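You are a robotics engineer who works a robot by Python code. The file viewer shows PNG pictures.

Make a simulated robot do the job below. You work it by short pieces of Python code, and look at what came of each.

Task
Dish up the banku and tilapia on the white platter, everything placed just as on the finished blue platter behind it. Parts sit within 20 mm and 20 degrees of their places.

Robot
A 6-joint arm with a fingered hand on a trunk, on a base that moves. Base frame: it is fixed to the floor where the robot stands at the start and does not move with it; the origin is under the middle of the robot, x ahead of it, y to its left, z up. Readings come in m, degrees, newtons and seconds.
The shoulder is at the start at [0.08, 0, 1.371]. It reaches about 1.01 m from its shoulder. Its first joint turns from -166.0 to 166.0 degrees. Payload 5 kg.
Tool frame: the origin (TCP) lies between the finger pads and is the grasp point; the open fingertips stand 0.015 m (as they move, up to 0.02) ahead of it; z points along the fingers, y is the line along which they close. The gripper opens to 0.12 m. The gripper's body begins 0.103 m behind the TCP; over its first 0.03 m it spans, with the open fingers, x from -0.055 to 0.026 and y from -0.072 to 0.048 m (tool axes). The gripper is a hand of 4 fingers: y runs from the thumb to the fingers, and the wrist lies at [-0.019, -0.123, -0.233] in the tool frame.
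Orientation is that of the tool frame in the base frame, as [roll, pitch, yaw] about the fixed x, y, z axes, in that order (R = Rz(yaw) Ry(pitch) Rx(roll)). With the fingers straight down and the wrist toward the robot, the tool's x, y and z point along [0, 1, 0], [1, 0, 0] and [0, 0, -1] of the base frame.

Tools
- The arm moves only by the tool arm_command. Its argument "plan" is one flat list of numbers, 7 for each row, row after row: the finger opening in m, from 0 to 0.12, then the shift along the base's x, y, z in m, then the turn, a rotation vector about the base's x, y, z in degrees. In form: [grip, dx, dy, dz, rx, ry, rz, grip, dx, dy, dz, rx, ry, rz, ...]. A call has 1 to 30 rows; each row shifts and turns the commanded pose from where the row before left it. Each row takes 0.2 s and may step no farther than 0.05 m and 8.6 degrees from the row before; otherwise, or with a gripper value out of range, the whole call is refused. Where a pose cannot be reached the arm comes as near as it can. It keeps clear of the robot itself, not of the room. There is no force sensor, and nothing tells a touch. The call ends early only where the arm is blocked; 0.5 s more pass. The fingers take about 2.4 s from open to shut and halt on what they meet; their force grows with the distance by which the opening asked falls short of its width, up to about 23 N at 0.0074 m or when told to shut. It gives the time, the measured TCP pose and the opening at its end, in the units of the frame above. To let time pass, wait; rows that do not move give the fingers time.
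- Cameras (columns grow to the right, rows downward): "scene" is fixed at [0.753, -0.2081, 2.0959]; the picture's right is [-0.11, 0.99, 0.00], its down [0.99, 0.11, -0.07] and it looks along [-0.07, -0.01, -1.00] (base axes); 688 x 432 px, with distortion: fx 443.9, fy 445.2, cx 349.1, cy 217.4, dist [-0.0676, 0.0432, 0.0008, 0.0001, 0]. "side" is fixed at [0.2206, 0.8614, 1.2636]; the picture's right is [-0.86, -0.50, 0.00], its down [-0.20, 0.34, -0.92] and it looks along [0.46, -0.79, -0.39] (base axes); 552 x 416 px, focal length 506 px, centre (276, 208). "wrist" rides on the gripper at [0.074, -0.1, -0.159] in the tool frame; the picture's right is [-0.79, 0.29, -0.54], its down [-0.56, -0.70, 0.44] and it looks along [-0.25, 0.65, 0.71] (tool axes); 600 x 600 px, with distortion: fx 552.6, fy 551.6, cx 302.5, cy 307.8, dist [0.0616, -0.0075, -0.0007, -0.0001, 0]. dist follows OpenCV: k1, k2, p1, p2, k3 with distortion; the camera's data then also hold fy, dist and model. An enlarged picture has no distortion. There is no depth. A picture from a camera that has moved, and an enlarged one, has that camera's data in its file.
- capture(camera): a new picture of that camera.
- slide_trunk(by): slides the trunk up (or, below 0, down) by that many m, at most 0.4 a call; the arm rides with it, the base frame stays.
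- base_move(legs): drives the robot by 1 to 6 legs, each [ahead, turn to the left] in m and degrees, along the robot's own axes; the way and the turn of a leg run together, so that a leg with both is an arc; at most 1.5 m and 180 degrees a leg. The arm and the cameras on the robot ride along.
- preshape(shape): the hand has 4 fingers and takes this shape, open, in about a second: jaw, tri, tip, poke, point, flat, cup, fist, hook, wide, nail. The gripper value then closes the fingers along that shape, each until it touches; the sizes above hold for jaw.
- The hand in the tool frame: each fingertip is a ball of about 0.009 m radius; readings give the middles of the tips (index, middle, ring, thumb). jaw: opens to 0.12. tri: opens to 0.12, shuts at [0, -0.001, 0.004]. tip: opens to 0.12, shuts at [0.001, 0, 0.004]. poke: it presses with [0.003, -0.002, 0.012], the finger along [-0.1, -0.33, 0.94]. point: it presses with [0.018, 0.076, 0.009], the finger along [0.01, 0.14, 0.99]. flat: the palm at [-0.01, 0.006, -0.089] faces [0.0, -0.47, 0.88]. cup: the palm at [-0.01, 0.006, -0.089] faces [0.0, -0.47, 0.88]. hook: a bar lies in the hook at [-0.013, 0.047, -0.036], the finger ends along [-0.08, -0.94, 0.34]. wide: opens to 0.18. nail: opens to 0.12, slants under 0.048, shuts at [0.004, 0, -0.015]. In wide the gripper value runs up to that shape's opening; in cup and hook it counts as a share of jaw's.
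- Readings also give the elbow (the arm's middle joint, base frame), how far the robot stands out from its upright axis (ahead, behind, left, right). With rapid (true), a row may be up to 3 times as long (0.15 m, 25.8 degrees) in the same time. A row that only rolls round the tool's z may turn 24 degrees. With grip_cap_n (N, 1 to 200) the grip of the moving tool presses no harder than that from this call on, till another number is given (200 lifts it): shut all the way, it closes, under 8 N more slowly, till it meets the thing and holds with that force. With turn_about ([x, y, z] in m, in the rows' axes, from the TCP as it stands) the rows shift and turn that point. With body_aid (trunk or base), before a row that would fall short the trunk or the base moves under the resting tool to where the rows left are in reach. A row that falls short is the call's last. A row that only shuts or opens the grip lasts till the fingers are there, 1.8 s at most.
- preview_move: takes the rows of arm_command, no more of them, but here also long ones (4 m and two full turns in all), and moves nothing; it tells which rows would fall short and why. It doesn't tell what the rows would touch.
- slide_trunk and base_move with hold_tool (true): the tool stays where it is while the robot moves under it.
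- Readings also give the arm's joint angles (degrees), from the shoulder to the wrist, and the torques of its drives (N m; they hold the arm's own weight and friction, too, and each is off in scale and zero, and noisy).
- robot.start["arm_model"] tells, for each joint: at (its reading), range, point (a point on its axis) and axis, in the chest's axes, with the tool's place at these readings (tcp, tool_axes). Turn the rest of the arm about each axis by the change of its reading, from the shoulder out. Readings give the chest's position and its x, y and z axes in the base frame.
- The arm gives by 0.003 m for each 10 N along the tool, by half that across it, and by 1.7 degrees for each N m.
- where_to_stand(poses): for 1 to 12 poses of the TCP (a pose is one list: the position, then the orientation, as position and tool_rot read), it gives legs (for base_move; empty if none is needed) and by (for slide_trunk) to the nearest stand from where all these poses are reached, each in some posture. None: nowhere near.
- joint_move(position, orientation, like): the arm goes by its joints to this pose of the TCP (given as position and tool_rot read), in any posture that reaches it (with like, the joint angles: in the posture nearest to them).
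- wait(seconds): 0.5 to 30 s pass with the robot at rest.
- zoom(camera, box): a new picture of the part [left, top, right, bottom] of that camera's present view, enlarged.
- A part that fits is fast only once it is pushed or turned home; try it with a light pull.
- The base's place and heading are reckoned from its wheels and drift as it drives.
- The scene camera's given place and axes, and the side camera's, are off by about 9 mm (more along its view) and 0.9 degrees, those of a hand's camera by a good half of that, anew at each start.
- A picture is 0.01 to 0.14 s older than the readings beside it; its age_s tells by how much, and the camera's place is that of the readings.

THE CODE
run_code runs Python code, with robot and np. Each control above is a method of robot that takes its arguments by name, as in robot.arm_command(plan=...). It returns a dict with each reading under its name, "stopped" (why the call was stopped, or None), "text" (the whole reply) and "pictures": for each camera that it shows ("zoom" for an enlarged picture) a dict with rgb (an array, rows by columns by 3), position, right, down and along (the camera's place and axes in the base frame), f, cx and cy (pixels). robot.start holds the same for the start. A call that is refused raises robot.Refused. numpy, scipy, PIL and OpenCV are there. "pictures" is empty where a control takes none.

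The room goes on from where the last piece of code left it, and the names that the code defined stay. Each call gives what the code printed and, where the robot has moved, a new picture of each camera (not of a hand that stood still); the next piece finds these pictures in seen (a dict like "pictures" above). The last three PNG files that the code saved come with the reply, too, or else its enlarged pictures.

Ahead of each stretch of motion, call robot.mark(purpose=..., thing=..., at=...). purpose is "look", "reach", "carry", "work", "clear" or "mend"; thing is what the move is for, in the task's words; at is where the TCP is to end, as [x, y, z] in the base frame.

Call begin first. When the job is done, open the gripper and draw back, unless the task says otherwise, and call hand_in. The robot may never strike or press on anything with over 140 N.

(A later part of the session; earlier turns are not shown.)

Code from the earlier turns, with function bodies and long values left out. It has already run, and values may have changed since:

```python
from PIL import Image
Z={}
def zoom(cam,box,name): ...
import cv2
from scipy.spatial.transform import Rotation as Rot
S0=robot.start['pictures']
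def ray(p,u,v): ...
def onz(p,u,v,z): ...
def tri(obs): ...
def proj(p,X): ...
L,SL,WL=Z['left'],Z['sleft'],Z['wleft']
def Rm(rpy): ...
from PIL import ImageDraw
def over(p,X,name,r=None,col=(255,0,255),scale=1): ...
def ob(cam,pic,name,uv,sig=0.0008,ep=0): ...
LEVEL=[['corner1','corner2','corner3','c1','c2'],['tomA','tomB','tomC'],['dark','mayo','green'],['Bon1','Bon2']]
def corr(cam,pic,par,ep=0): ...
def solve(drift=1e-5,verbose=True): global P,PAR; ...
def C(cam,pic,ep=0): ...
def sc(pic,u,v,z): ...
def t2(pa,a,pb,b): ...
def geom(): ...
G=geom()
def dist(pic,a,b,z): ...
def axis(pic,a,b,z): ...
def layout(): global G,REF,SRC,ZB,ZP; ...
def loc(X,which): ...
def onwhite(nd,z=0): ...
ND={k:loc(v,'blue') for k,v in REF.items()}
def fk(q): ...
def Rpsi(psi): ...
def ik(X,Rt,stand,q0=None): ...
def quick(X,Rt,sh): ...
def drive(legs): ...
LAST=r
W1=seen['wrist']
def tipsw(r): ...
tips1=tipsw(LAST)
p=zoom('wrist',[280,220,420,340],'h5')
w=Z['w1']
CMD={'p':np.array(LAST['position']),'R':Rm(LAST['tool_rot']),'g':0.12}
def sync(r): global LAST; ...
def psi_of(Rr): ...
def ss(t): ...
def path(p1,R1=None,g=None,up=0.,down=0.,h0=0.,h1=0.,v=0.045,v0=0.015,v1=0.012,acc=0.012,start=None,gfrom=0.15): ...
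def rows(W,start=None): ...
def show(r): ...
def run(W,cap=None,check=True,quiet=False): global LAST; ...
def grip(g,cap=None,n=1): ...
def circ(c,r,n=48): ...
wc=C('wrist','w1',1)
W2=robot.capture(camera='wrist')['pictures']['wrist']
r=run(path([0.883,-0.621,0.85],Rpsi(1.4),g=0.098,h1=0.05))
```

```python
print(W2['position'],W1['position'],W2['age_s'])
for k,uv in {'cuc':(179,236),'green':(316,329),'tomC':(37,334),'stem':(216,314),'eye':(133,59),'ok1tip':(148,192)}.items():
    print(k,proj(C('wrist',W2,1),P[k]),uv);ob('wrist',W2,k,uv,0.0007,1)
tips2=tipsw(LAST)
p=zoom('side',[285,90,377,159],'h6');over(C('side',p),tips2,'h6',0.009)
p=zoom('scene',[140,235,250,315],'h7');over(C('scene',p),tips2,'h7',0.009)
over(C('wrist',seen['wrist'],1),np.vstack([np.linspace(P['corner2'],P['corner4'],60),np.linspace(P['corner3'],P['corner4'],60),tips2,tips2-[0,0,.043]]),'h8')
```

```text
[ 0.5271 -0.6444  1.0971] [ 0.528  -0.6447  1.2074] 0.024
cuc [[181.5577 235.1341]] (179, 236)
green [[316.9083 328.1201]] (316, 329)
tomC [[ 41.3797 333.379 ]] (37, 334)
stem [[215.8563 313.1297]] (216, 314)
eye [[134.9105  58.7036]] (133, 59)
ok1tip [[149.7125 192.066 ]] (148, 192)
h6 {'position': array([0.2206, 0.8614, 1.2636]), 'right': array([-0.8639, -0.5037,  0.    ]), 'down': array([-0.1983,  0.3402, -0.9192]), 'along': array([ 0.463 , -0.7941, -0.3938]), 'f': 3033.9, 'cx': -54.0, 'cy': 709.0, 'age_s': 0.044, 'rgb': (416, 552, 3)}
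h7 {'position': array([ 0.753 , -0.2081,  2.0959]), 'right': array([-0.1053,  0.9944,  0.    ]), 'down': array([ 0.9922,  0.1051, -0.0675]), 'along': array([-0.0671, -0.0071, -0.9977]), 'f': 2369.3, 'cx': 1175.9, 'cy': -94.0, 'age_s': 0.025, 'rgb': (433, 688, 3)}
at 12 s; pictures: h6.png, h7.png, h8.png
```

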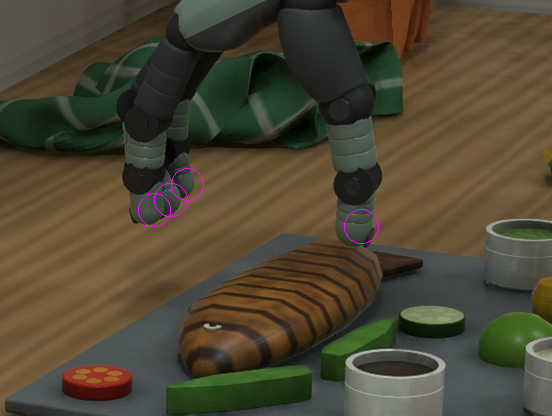

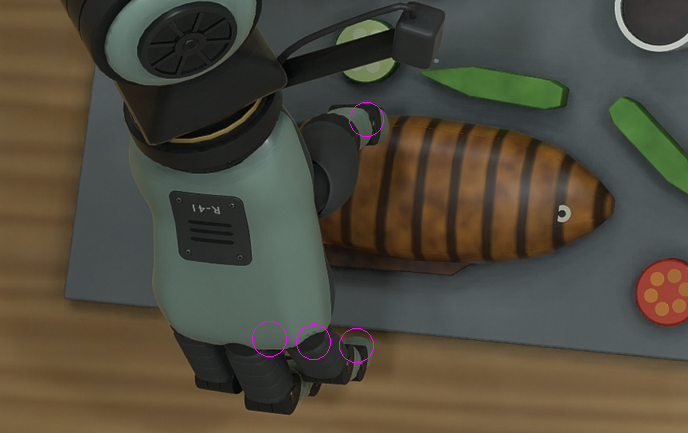

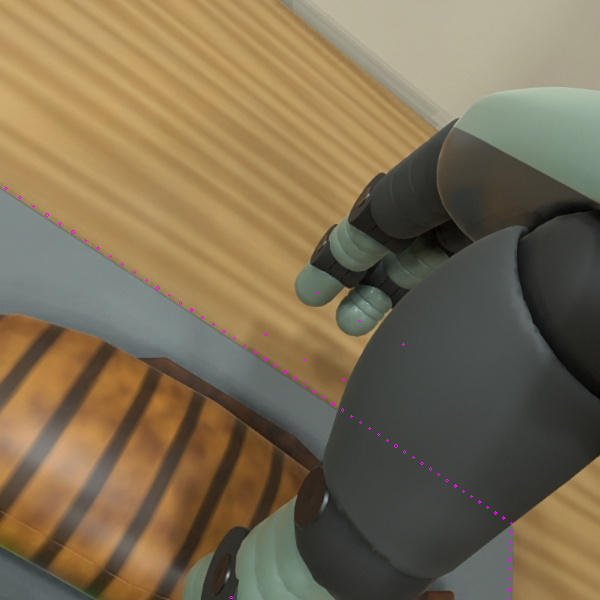

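```python
ob('wrist',seen['wrist'],'corner4',(513,524),0.0007,1)
ob('side',Z['h6'],tips2[0],(151,209),0.0015,1);ob('side',Z['h6'],tips2[3],(357,230),0.002,1)
ob('scene',Z['h7'],tips2[0],(358,351),0.002,1);ob('scene',Z['h7'],tips2[3],(370,124),0.002,1)
solve(drift=0.004,verbose=False);layout();print(PAR,ZB,SRC['fish'])
sync(LAST)
r=run(path([0.883,-0.621,0.804],Rpsi(1.4)))
r=grip(0.0,cap=12,n=2)
GR={'p':np.array(r['position']),'R':Rm(r['tool_rot'])}
p=zoom('side',[285,105,377,174],'h6');p=zoom('scene',[140,235,250,315],'h7')
```

```text
[ 0.0005  0.0022  0.0047  0.0066  0.0007 -0.0136 -0.0029 -0.002   0.0081 -0.0099  0.0035  0.0115  0.0036  0.0065  0.0076 -0.0012  0.0011  0.0007 -0.0006
  0.0022 -0.0019] 0.7863007586990703 [ 0.8813 -0.6257  0.8043]
t 14.1 pos [0.884, -0.6196, 0.8049] rot [-180.0, 0.3, 91.7] w 0.0982 stopped None 
  tips [[0.0083, 0.058, 0.0045], [-0.0143, 0.0584, 0.0042], [-0.0358, 0.0586, -0.0001], [0.0001, -0.0587, 0.0037]] q [49.4, 54.3, 0.0, 39.6, 28.4, -69.7, -52.8] chest z 1.2604 err [0.001  0.0014 0.0009]
t 16.6 pos [0.8825, -0.6193, 0.8046] rot [-180.0, 0.3, 91.7] w 0.0806 stopped None 
  tips [[0.0076, 0.04, 0.0044], [-0.0135, 0.0432, 0.0037], [-0.0358, 0.0389, 0.0005], [0.0016, -0.0575, 0.0034]] q [49.4, 53.8, 0.0, 40.6, 28.4, -70.1, -52.7] chest z 1.2604 err [-0.0005  0.0017  0.0006]
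h6 {'position': array([0.2206, 0.8614, 1.2636]), 'right': array([-0.8639, -0.5037,  0.    ]), 'down': array([-0.1983,  0.3402, -0.9192]), 'along': array([ 0.463 , -0.7941, -0.3938]), 'f': 3033.9, 'cx': -54.0, 'cy': 619.0, 'age_s': 0.041, 'rgb': (416, 552, 3)}
h7 {'position': array([ 0.753 , -0.2081,  2.0959]), 'right': array([-0.1053,  0.9944,  0.    ]), 'down': array([ 0.9922,  0.1051, -0.0675]), 'along': array([-0.0671, -0.0071, -0.9977]), 'f': 2369.3, 'cx': 1175.9, 'cy': -94.0, 'age_s': 0.022, 'rgb': (433, 688, 3)}
at 17 s; pictures: scene, wrist, side, h6.png, h7.png
```

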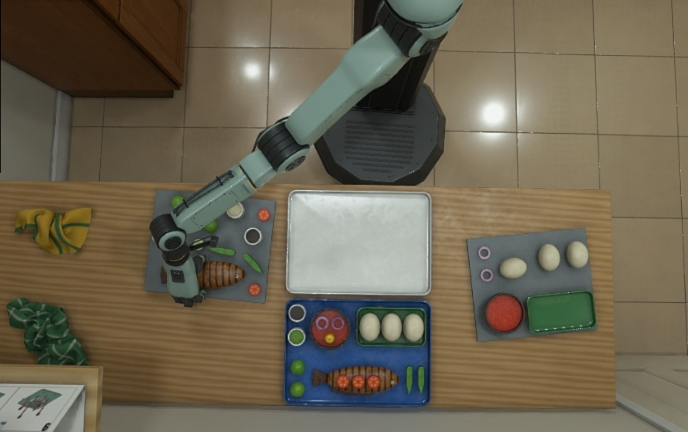

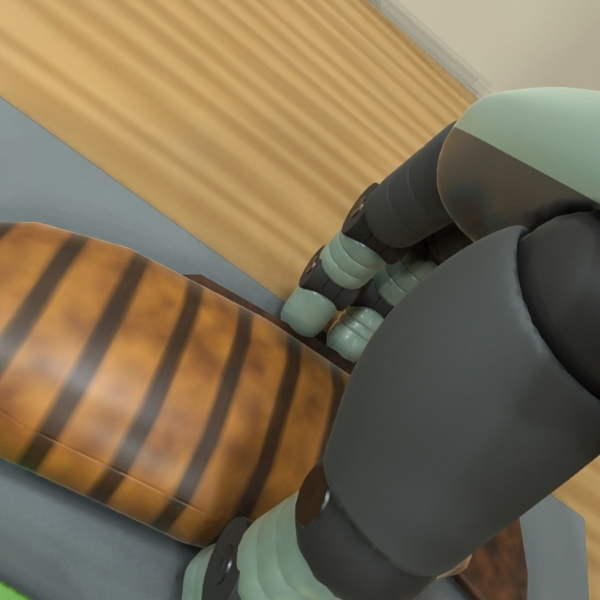

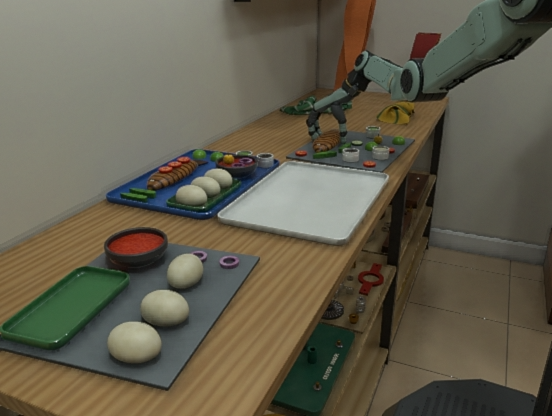

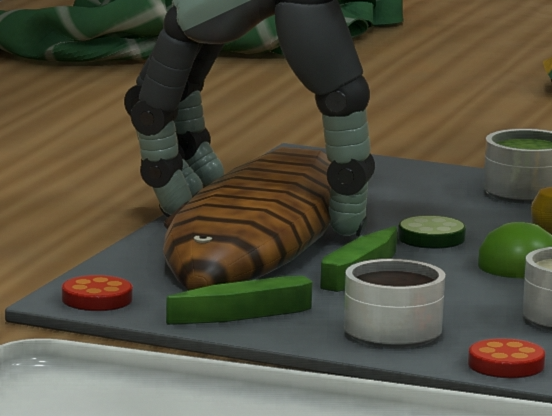

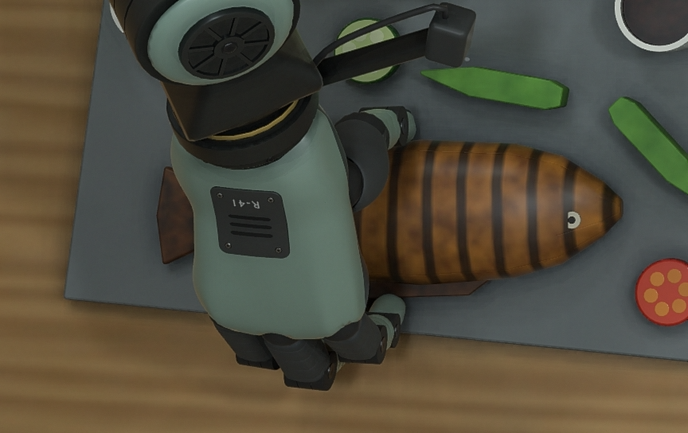

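```python
def fishpose(pic,nose,tailA,tailB,z):
    n=sc(pic,*nose,z+.012);t=(sc(pic,*tailA,z+.009)+sc(pic,*tailB,z+.009))/2;d=n-t
    return (n+t)/2,np.degrees(np.arctan2(d[1],d[0])),np.linalg.norm(d[:2])
print('start',fishpose('left',(426,331),(149,275),(140,333),ZB))
fp=fishpose('h7',(622,207),(166,167),(164,264),ZB);print('now',fp)
fr=fishpose('b3',(512,212),(146,167),(142,246),ZP);print('ref',fr,loc(fr[0],'blue'))
def diffpic(cam,a,b,name):
    A=cv2.GaussianBlur(a['rgb'].astype(np.float32),(0,0),1);B=cv2.GaussianBlur(b['rgb'].astype(np.float32),(0,0),1)
    B*=np.median(A)/np.median(B)
    d=np.clip(np.abs(A-B).max(2)*4,0,255).astype(np.uint8);Image.fromarray(d).resize((d.shape[1]*3//2,d.shape[0]*3//2)).save(name+'.png')
diffpic('scene',S0['scene'],seen['scene'],'d1');diffpic('side',S0['side'],seen['side'],'d2')
```

```text
start (array([ 0.88  , -0.6444,  0.7968]), np.float64(91.32497560332288), np.float64(0.2501059870835631))
now (array([ 0.8729, -0.6174,  0.7968]), np.float64(97.78651062539438), np.float64(0.24860048103408314))
ref (array([ 1.1158, -0.1407,  0.7943]), np.float64(96.03325369998117), np.float64(0.24707242205721325)) [ 0.0748 -0.0028]
at 17 s; pictures: d1.png, d2.png
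```

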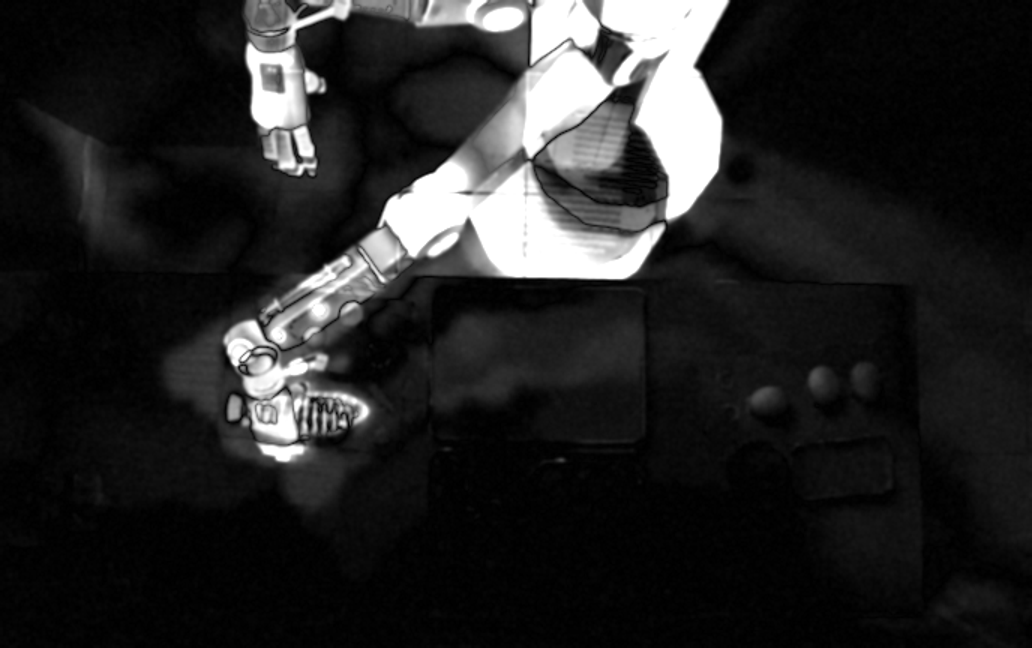

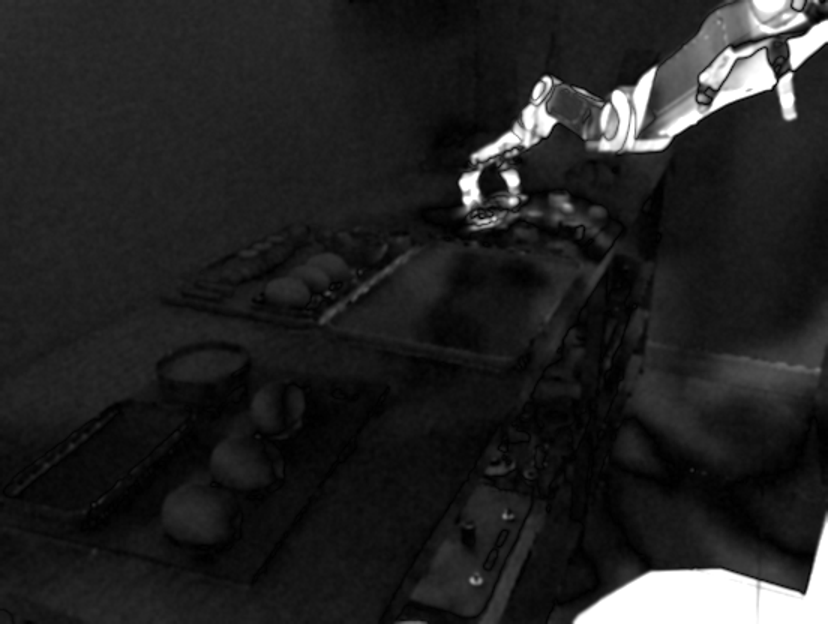

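```python
FT=onwhite(loc(fr[0],'blue'));dpsi=G['white'][1]-G['blue'][1]+fr[1]-fp[1]
Q=Rot.from_euler('z',dpsi,degrees=True).as_matrix()
tgt=FT+Q@(GR['p']-fp[0]);tgt[2]=GR['p'][2]-0.002;Rt=Q@GR['R'];print(tgt,dpsi)
robot.mark(purpose='carry',thing='tilapia',at=[float(x) for x in tgt])
r=run(path(CMD['p']+[0,0,0.05],v0=0.008,acc=0.005),cap=18)
p=zoom('side',[285,95,377,164],'h6')
```

```text
[ 0.8107 -0.1748  0.8026] -1.7549508239226554
t 18.1 pos [0.884, -0.6187, 0.8549] rot [-180.0, 0.1, 91.6] w 0.0793 stopped None 
  tips [[0.008, 0.039, 0.0047], [-0.0135, 0.0432, 0.0037], [-0.0358, 0.0389, 0.0005], [0.0003, -0.0567, 0.0038]] q [49.4, 54.6, 0.0, 47.5, 27.5, -77.0, -48.8] chest z 1.2613 err [0.001  0.0023 0.0009]
h6 {'position': array([0.2206, 0.8614, 1.2636]), 'right': array([-0.8639, -0.5037,  0.    ]), 'down': array([-0.1983,  0.3402, -0.9192]), 'along': array([ 0.463 , -0.7941, -0.3938]), 'f': 3033.9, 'cx': -54.0, 'cy': 679.0, 'age_s': 0.052, 'rgb': (416, 552, 3)}
at 18 s; pictures: scene, wrist, side, h6.png
```

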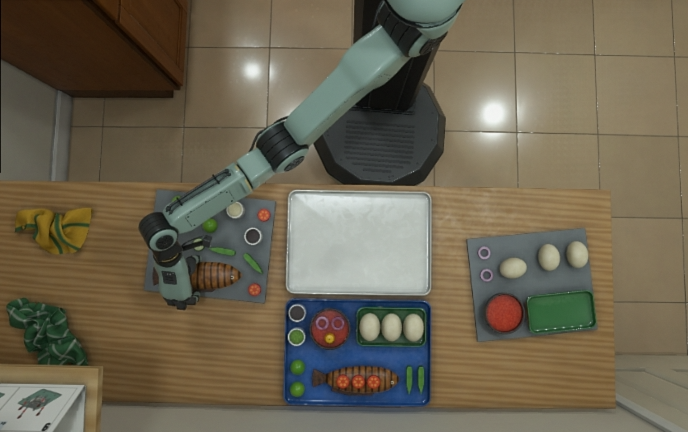

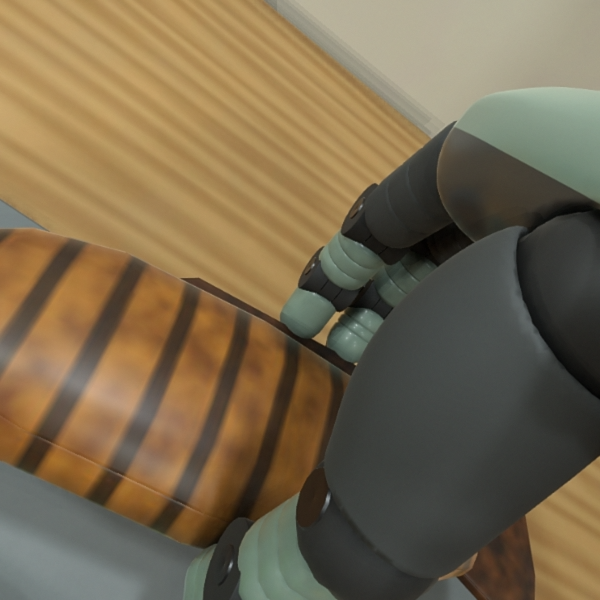

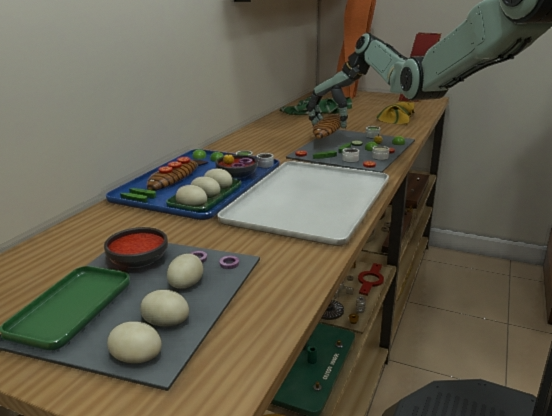

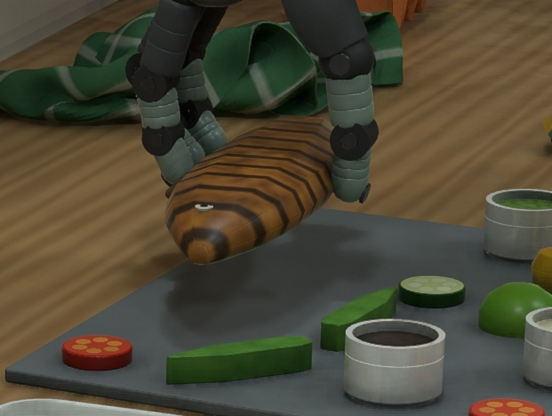

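```python
_z=zoom
def zoom(cam,box,name):
    r=robot.zoom(camera=cam,box=[int(round(b)) for b in box]);p=r['pictures']['zoom'];Z[name]=p
    Image.fromarray(p['rgb']).save(name+'.png');return p
def zat(cam,X,name,half=46,marks=None,r=None):
    u,v=proj(C(cam,S0[cam]),X)[0];h,w=S0[cam]['rgb'].shape[:2];hh=half*h/w
    u=np.clip(u,half,w-half);v=np.clip(v,hh,h-hh)
    p=zoom(cam,[u-half,v-hh,u+half,v+hh],name)
    if marks is not None: over(C(cam,p),marks,name,r)
    return p
r=run(path(tgt+[0,0,0.02],Rt,h0=0.04,h1=0.06,v=0.04,acc=0.008))
h=0.02+ZP
mk=np.array([onwhite(ND['nose'],h+.012),onwhite(ND['tail'],h+.009),onwhite(ND['eye'],h+.026)])
zat('scene',FT+[0,0,.8],'a1',70,mk,0.003);zat('side',FT+[0,0,.82],'a2',70,mk,0.003)
```

```text
t 22.0 pos [0.8101, -0.1728, 0.8245] rot [179.9, 0.4, 90.2] w 0.0 stopped None 
  tips [[0.0078, 0.0056, 0.0053], [-0.0139, 0.0056, 0.0053], [-0.0353, 0.0125, 0.0002], [0.0001, -0.01, 0.0038]] q [10.5, 11.5, 0.0, 118.3, 4.5, -92.9, -6.6] chest z 1.2613 err [-0.0006  0.002   0.0019]
at 22 s; pictures: scene, wrist, side, a1.png, a2.png
```

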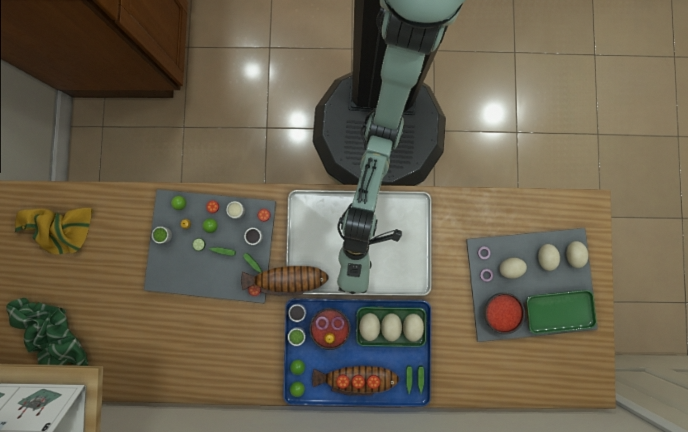

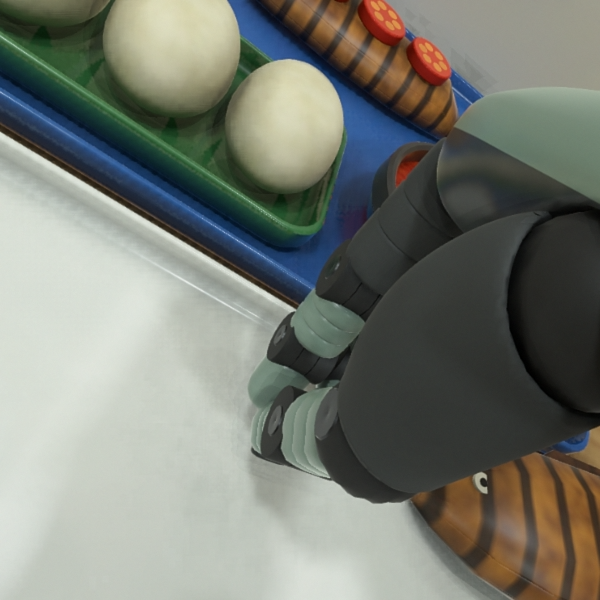

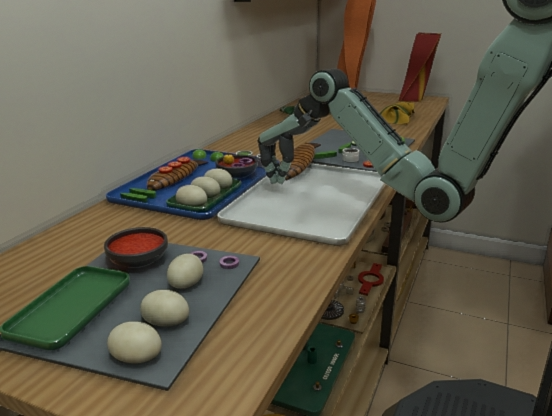

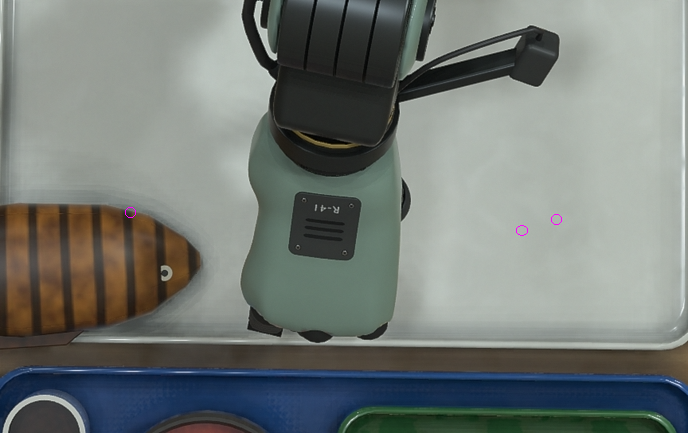

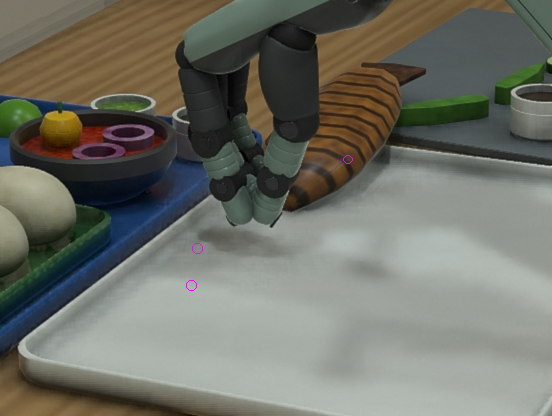

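```python
zoom('scene',[232,245,342,315],'f1');zoom('side',[262,130,354,199],'f2');zoom('wrist',[380,400,600,600],'f3')
print(LAST['joint torques'])
```

```text
[1.48, 15.61, 0.64, 10.94, 0.23, 1.57, 0.02]
at 22 s; pictures: f1.png, f2.png, f3.png
```

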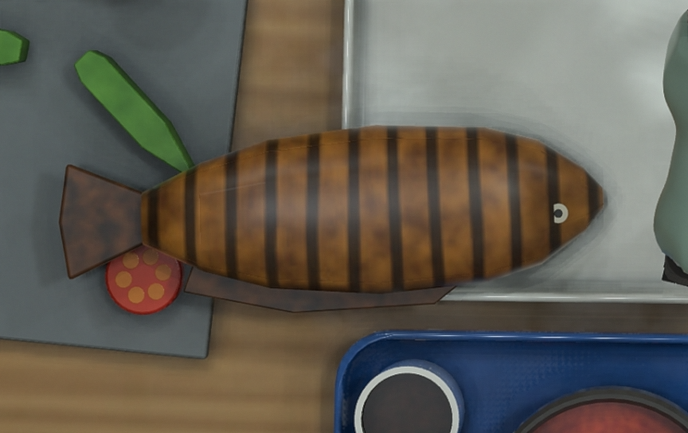

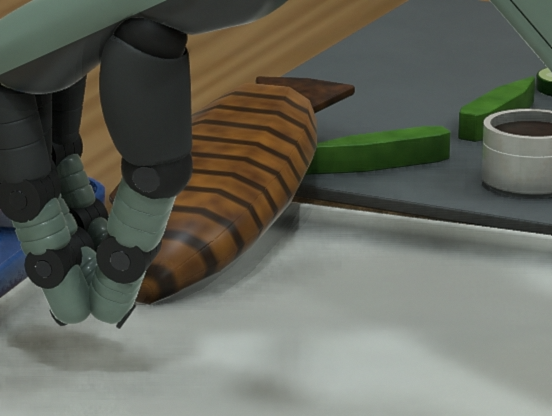

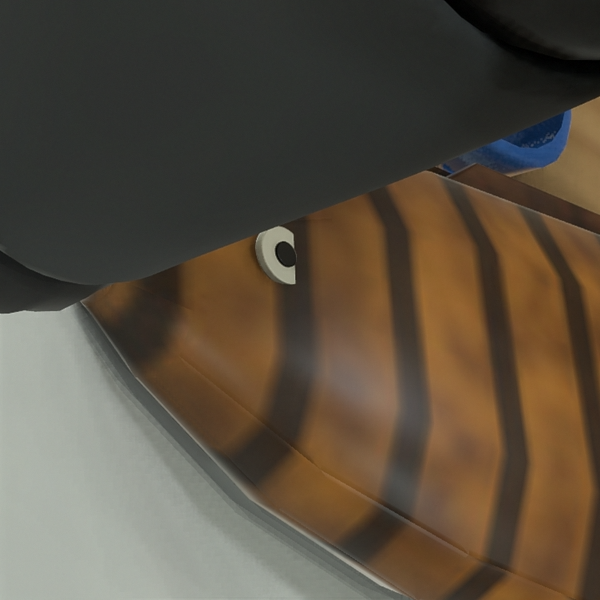

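```python
zoom('scene',[135,180,290,310],'left2');zoom('scene',[275,180,440,305],'white2');zoom('scene',[275,290,440,415],'blue2')
```

```text
at 22 s; pictures: left2.png, white2.png, blue2.png
```

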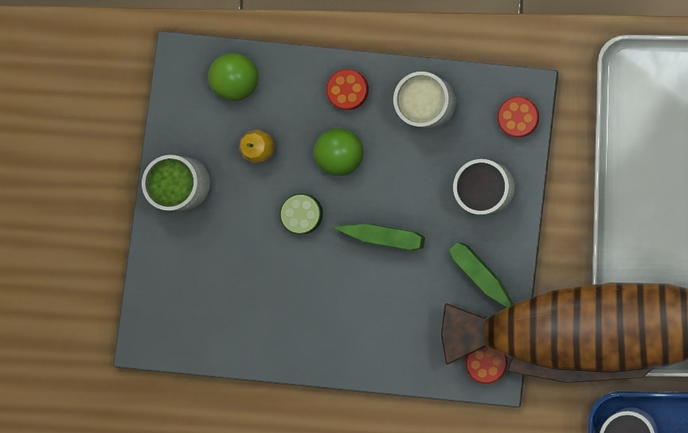

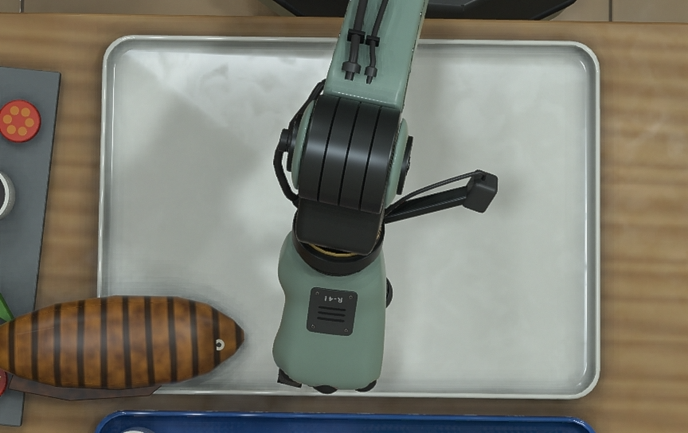

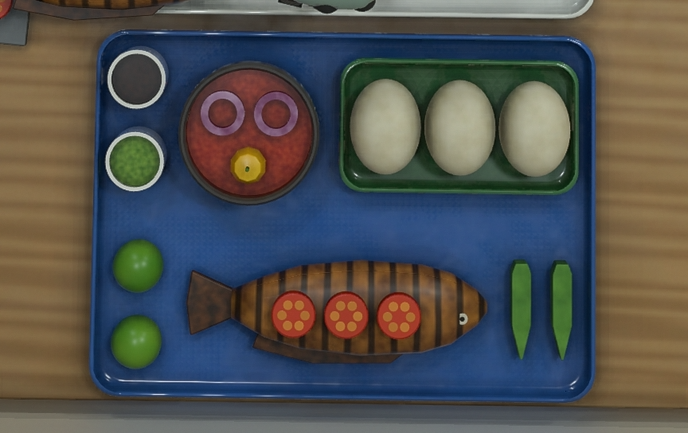

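```python
s1,s2,s3=C('scene','f1'),C('side','f2'),C('wrist','f3',1)
eye=tri([(s1,560,213),(s3,283,254)]);tA=tri([(s1,68,165),(s2,354,86)]);tB=tri([(s1,68,278),(s2,257,77)]);print(eye,tA,tB)
print('start eye',P['eye'],'tail z',0.795)
# cross-section from stripes at the start
wf=C('wrist','wfish',1)
im=Image.fromarray(Z['wfish']['rgb']).crop((130,130,430,430)).resize((900,900),Image.BICUBIC)
a=np.asarray(im).astype(float);im=Image.fromarray(np.clip(255*(a/255)**0.6,0,255).astype(np.uint8));d=ImageDraw.Draw(im)
ax=np.array([np.cos(np.radians(91.3)),np.sin(np.radians(91.3)),0]);nn=np.array([ax[1],-ax[0],0]);c0=np.array([0.880,-0.6444,ZB])
for s_ in [0.012]:
    for hgt in np.arange(0,0.036,0.005):
        uv=(proj(wf,[c0+s_*ax+nn*t+[0,0,hgt] for t in (-0.04,0.04)])-130)*3;d.line(uv.ravel().tolist(),fill=(0,255,255))
    for t in np.arange(-0.04,0.041,0.01):
        uv=(proj(wf,[c0+s_*ax+nn*t+[0,0,hgt] for hgt in (0,0.035)])-130)*3;d.line(uv.ravel().tolist(),fill=(0,255,255))
im.save('xs.png')
p=zoom('side',[140,165,186,199],'nose')
```

```text
(array([ 0.8437, -0.2737,  0.8119]), [0.0027, 0.0027]) (array([ 0.8501, -0.5008,  0.8183]), [0.0, 0.0]) (array([ 0.9016, -0.4939,  0.8177]), [0.0001, 0.0001])
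start eye [ 0.884  -0.5427  0.8117] tail z 0.795
at 22 s; pictures: xs.png, nose.png
```

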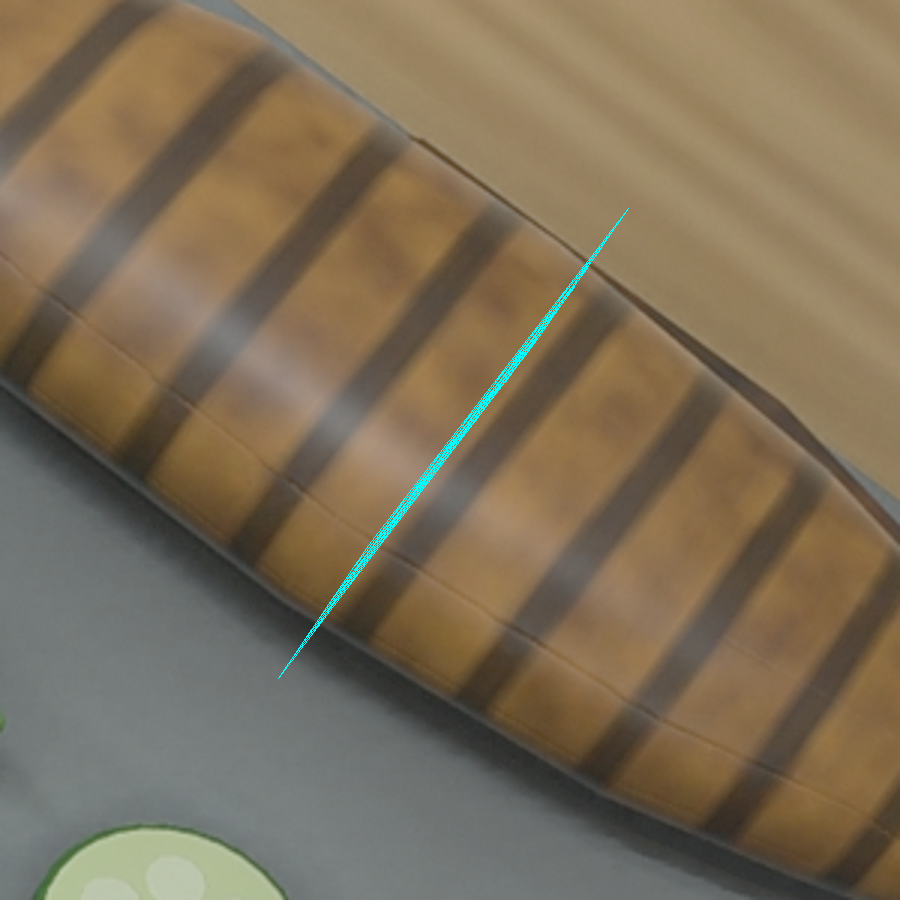

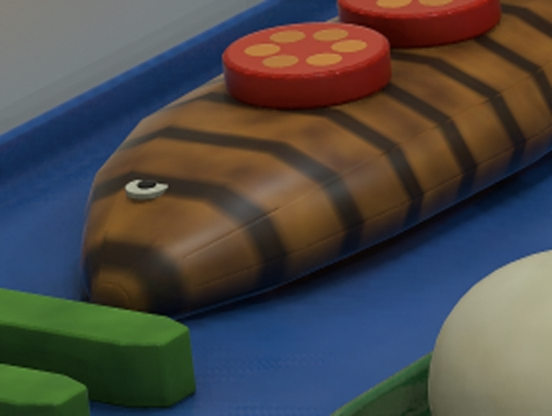

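```python
nose=sc('f1',606,200,0.795);tl=(tA[0]+tB[0])/2;d=nose-tl;fyaw=np.degrees(np.arctan2(d[1],d[0]));mid=(nose+tl)/2
ax=np.r_[d[:2]/np.linalg.norm(d[:2]),0];nn=np.array([ax[1],-ax[0],0])
e1,e2=sc('f1',385,126,0.80),sc('f1',385,291,0.805);print(mid,fyaw,e1,e2,(e1-mid)@nn,(e2-mid)@nn,loc(mid,'white'),loc(e2,'white'))
com=mid+0.018*ax+nn*((e1+e2)/2-mid)@nn*0 if False else mid+0.018*ax+nn*(((e1+e2)/2-mid)@nn)
Rg=Rot.from_rotvec(np.radians(-2.5)*ax).as_matrix()@Rpsi(fyaw-90)
pg=com+0.004*ax;pg[2]=0.8088
T0=np.array([[0.008,0.055,0.0045],[-0.014,0.055,0.0042],[-0.036,0.055,0],[0,-0.055,0.0037]])
print(pg,'\n',pg+T0@Rg.T,[loc(x,'white') for x in pg+T0@Rg.T],loc(P['Bdark'],'white'))
robot.mark(purpose='mend',thing='tilapia',at=[float(x) for x in pg])
sync(LAST)
r=run(path(pg+[0,0,0.05],Rg,g=0.092,up=0.02,h0=0.04,h1=0.02,v=0.035,gfrom=0.0))
mk=pg+T0@Rg.T
zat('scene',pg,'a1',55,mk,0.009);zat('side',pg+[0,0,.02],'a2',46,mk,0.009)
```

```text
[ 0.8572 -0.3748  0.8065] 98.65968344493959 [ 0.816  -0.3594  0.8   ] [ 0.8918 -0.3492  0.805 ] -0.03839403023349593 0.038020903291484685 [ 0.1097 -0.2097] [ 0.1467 -0.1877]
[ 0.8537 -0.353   0.8088] 
 [[ 0.907  -0.3368  0.8067]
 [ 0.9103 -0.3586  0.807 ]
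 [ 0.9134 -0.3804  0.8112]
 [ 0.7995 -0.3613  0.8027]] [array([ 0.1631, -0.177 ]), array([ 0.1642, -0.199 ]), array([ 0.1651, -0.221 ]), array([ 0.0537, -0.1903])] [ 0.204  -0.1753]
t 24.3 pos [0.8543, -0.3533, 0.858] rot [177.8, 0.1, 98.5] w 0.0912 stopped None 
  tips [[0.0083, 0.055, 0.005], [-0.0136, 0.0556, 0.0051], [-0.0364, 0.0548, -0.0003], [0.0004, -0.0561, 0.0036]] q [32.8, 26.2, 0.0, 100.8, 23.3, -94.0, -30.2] chest z 1.2613 err [ 0.0006 -0.0003 -0.0008]
at 24 s; pictures: scene, wrist, side, a1.png, a2.png
```

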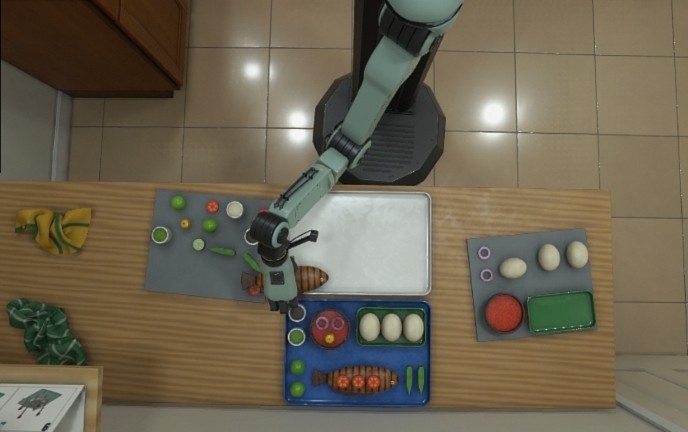

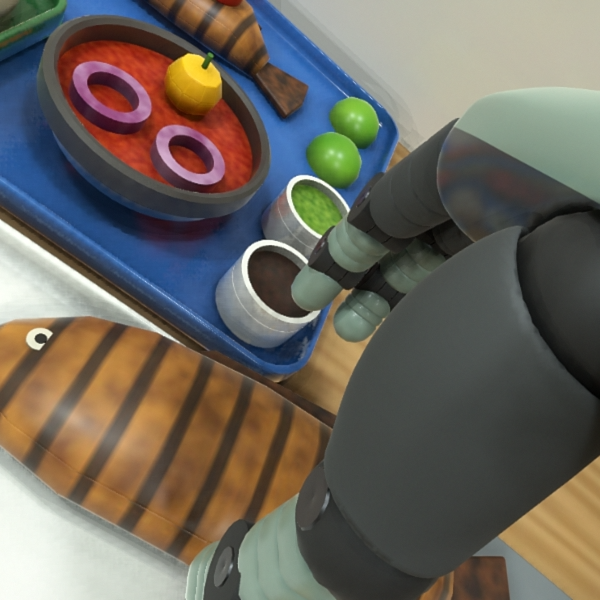

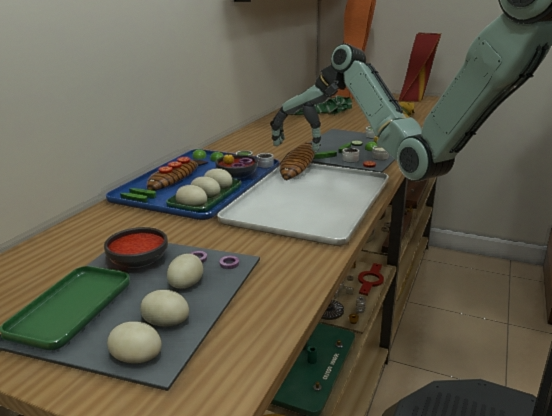

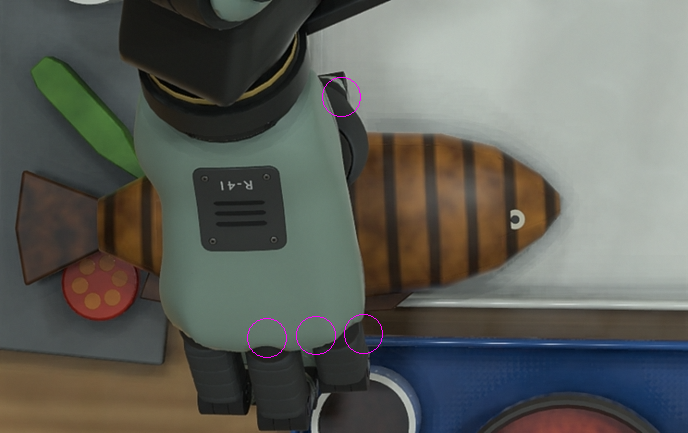

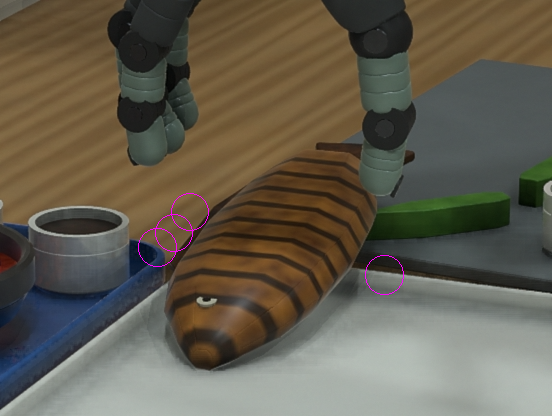

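```python
r=run(path(pg-0.0015*nn,v=0.02))
r=grip(0.0,cap=10,n=1)
GR={'p':np.array(r['position']),'R':Rm(r['tool_rot'])};print(tipsw(r))
zat('scene',pg,'a1',55);zat('side',pg+[0,0,.02],'a2',46)
```

```text
t 25.6 pos [0.8537, -0.3535, 0.8107] rot [177.3, 0.4, 98.4] w 0.091 stopped None 
  tips [[0.0083, 0.055, 0.005], [-0.0136, 0.0556, 0.0051], [-0.0364, 0.0548, -0.0003], [0.0004, -0.0561, 0.0036]] q [33.0, 22.9, 0.0, 97.1, 23.4, -87.2, -33.1] chest z 1.2594 err [ 0.0015 -0.0002  0.0019]
t 26.7 pos [0.8524, -0.3543, 0.8092] rot [177.5, 0.3, 98.5] w 0.0778 stopped None 
  tips [[0.0078, 0.0469, 0.0037], [-0.0138, 0.0485, 0.0049], [-0.0361, 0.049, -0.0005], [-0.0001, -0.0505, 0.0028]] q [32.9, 22.9, 0.0, 97.0, 23.3, -87.3, -33.1] chest z 1.2593 err [ 0.0002 -0.001   0.0004]
[[ 0.8977 -0.3396  0.8075]
 [ 0.9026 -0.3608  0.8065]
 [ 0.9061 -0.3828  0.812 ]
 [ 0.8026 -0.3619  0.8042]]
at 27 s; pictures: scene, wrist, side, a1.png, a2.png
```

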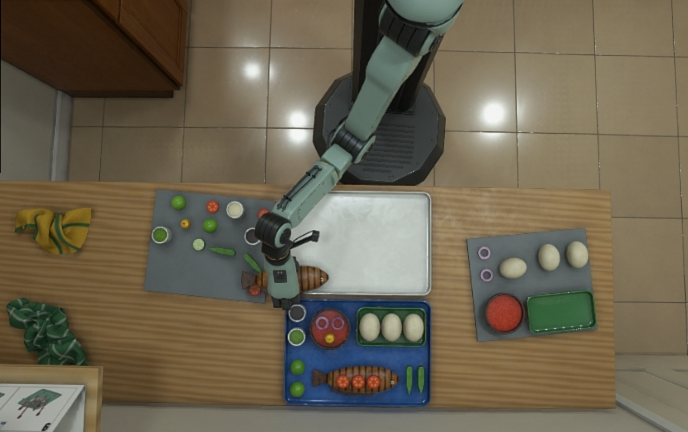

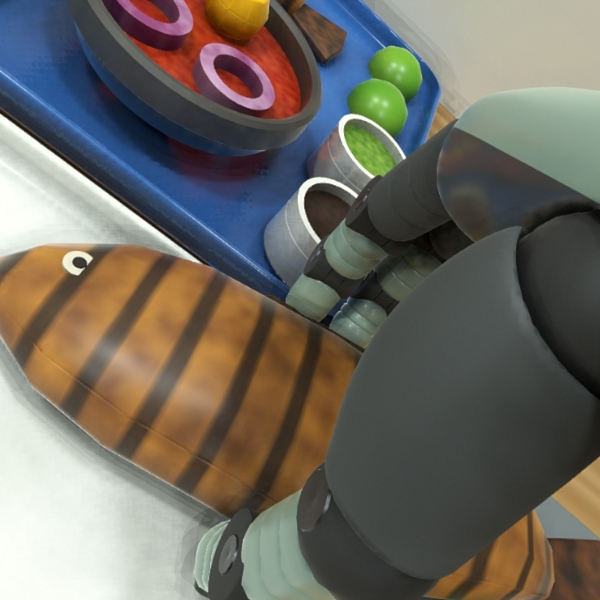

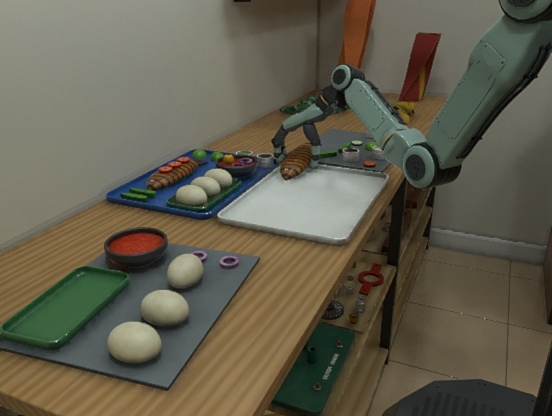

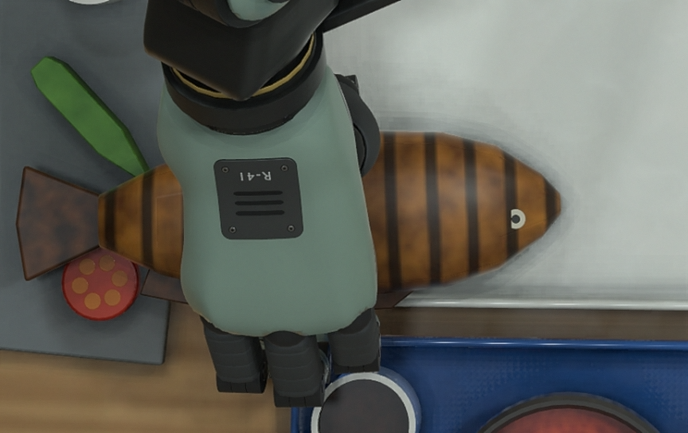

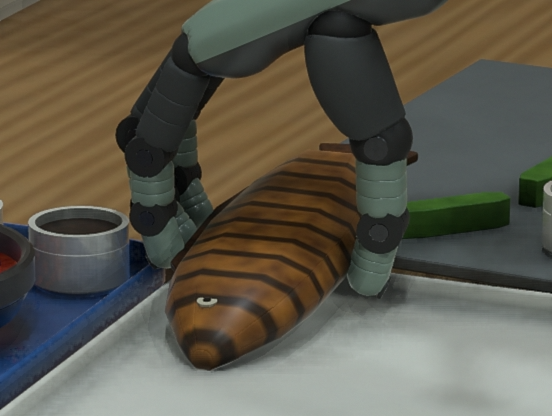

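```python
G['white']=(G['white'][0]+np.array([0.0,0.0005]),)+tuple(G['white'][1:])
FT=onwhite(loc(fr[0],'blue'));dpsi=G['white'][1]-G['blue'][1]+fr[1]-(fyaw+0.3)
Qz=Rot.from_euler('z',dpsi,degrees=True).as_matrix();Qt=Rot.from_rotvec(np.radians(5.5)*nn).as_matrix();print(Qt@ax)
tgt=FT+Qz@(GR['p']-mid+0.001*nn);tgt[2]=GR['p'][2]-0.010;Rt=Qz@Qt@CMD['R'];print(tgt,dpsi)
robot.mark(purpose='carry',thing='tilapia',at=[float(x) for x in tgt])
W=path(tgt,Rt,up=0.008,down=0.012,h0=0.015,h1=0.02,v=0.03,v0=0.01,v1=0.008,acc=0.008);print(len(W),np.array([w[0] for w in W]))
r=run(W)
mk=np.array([onwhite(ND['nose'],ZP+.012),onwhite(ND['tail'],ZP+.009),onwhite(ND['eye'],ZP+.026)])
zat('scene',FT+[0,0,.8],'a1',70,mk,0.003);zat('side',FT+[0,0,.81],'a2',55,mk,0.003)
```

```text
[-0.1499  0.984   0.0958]
[ 0.7985 -0.1513  0.7992] -2.928123643467856
12 [[ 0.8521 -0.3529  0.818 ]
 [ 0.8481 -0.338   0.823 ]
 [ 0.8421 -0.3153  0.8256]
 [ 0.8348 -0.288   0.8269]
 [ 0.8275 -0.2605  0.8272]
 [ 0.8202 -0.2331  0.8266]
 [ 0.8132 -0.2067  0.8251]
 [ 0.8073 -0.1845  0.8228]
 [ 0.8025 -0.1665  0.8197]
 [ 0.799  -0.1534  0.8146]
 [ 0.7985 -0.1513  0.8051]
 [ 0.7985 -0.1513  0.7992]]
t 29.6 pos [0.8, -0.1516, 0.8006] rot [177.7, -5.4, 95.9] w 0.0765 stopped None 
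  tips [[0.008, 0.0467, 0.005], [-0.0141, 0.0482, 0.0039], [-0.0364, 0.0483, 0.0004], [-0.0001, -0.0505, 0.0028]] q [13.0, 7.6, 0.0, 117.6, 14.4, -88.0, -10.1] chest z 1.2594 err [ 0.0015 -0.0003  0.0014]
at 30 s; pictures: scene, wrist, side, a1.png, a2.png
```

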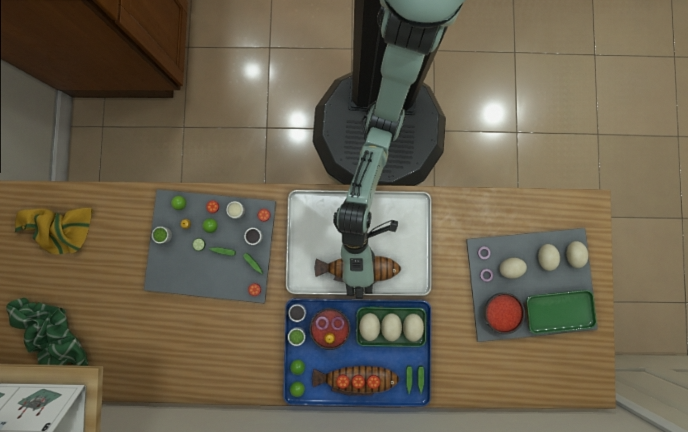

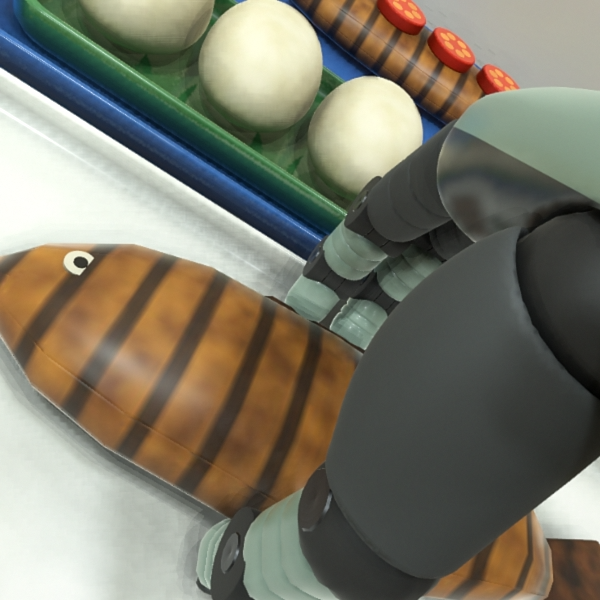

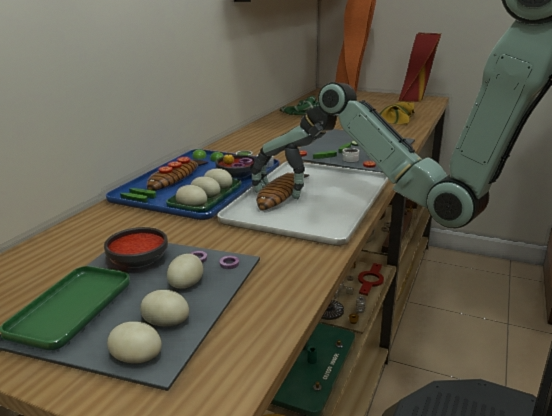

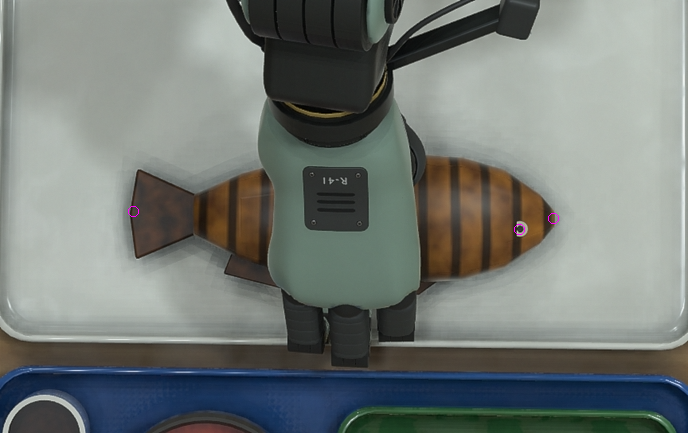

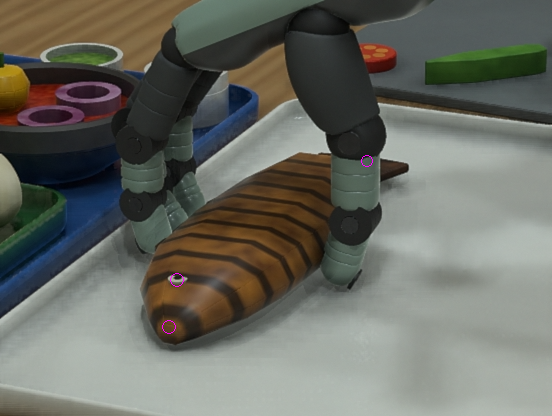

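```python
robot.mark(purpose='clear',thing='tilapia',at=[0.80,-0.151,0.85])
grip(0.094)
tc=np.r_[G['tray'][0],0]+[-0.0005,0.0025,0];ta=G['tray'][1];print(tc,ta)
robot.mark(purpose='reach',thing='green tray',at=[float(tc[0]),float(tc[1]),0.80])
r=run(path([tc[0],tc[1]+0.004,0.875],Rpsi(ta),g=0.12,up=0.04,h0=0.08,h1=0.04))
r=robot.preshape(shape='wide');LAST=r;show(r);CMD['g']=0.18
def rect3(c,a,l,w,z,n=25):
    a=np.radians(a);N=np.array([np.cos(a),np.sin(a),0]);D=np.array([-np.sin(a),np.cos(a),0]);c=np.r_[c[:2],z]
    K=[c+N*w/2*i+D*l/2*j for i,j in((1,1),(1,-1),(-1,-1),(-1,1),(1,1))]
    return np.vstack([np.linspace(K[i],K[i+1],n) for i in range(4)])
def wrist(name,marks=None,r=None):
    p=robot.capture(camera='wrist')['pictures']['wrist'];Z[name]=p
    over(C('wrist',p,1),marks if marks is not None else np.zeros((0,3)),name,r);return p
mk=np.vstack([rect3(tc,ta,.201,.111,ZB+.016),circ(SRC['bowl'],.056)])
wrist('w3',mk);zat('scene',tc+[0,-.03,.8],'a1',75,mk);zat('side',tc+[0,0,.84],'a2',100,np.vstack([mk,tipsw(r)]))
```

```text
t 31.3 pos [0.7985, -0.1513, 0.8006] rot [177.6, -5.4, 95.9] w 0.0974 stopped None 
  tips [[0.0081, 0.055, 0.0054], [-0.0141, 0.0552, 0.0053], [-0.0359, 0.057, 0.0001], [0.0002, -0.0608, 0.0029]] q [13.0, 7.5, 0.0, 117.5, 14.3, -87.8, -10.1] chest z 1.2593 err [0.     0.     0.0014]
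[0.8594 0.4329 0.    ] 11.773756740106805
t 35.6 pos [0.8602, 0.4374, 0.8748] rot [-179.7, 0.2, 101.9] w 0.1184 stopped None 
  tips [[0.0079, 0.0696, 0.0042], [-0.0136, 0.0694, 0.0052], [-0.0354, 0.069, -0.0004], [-0.0005, -0.0689, 0.0025]] q [-46.5, 56.0, 0.0, 47.6, -22.2, -74.2, 37.5] chest z 1.2593 err [ 0.0008  0.0005 -0.0002]
t 36.5 pos [0.8603, 0.4377, 0.875] rot [-179.8, 0.2, 101.9] w 0.1789 stopped None 
  tips [[0.0077, 0.0975, -0.0186], [-0.0139, 0.0976, -0.0173], [-0.0356, 0.0948, -0.0174], [-0.0004, -0.1001, -0.0191]] q [-46.5, 56.0, 0.0, 47.8, -22.2, -74.1, 37.5] chest z 1.2593 err [0.0009 0.0008 0.    ]
at 36 s; pictures: scene, wrist, side, w3.png, a1.png, a2.png
```

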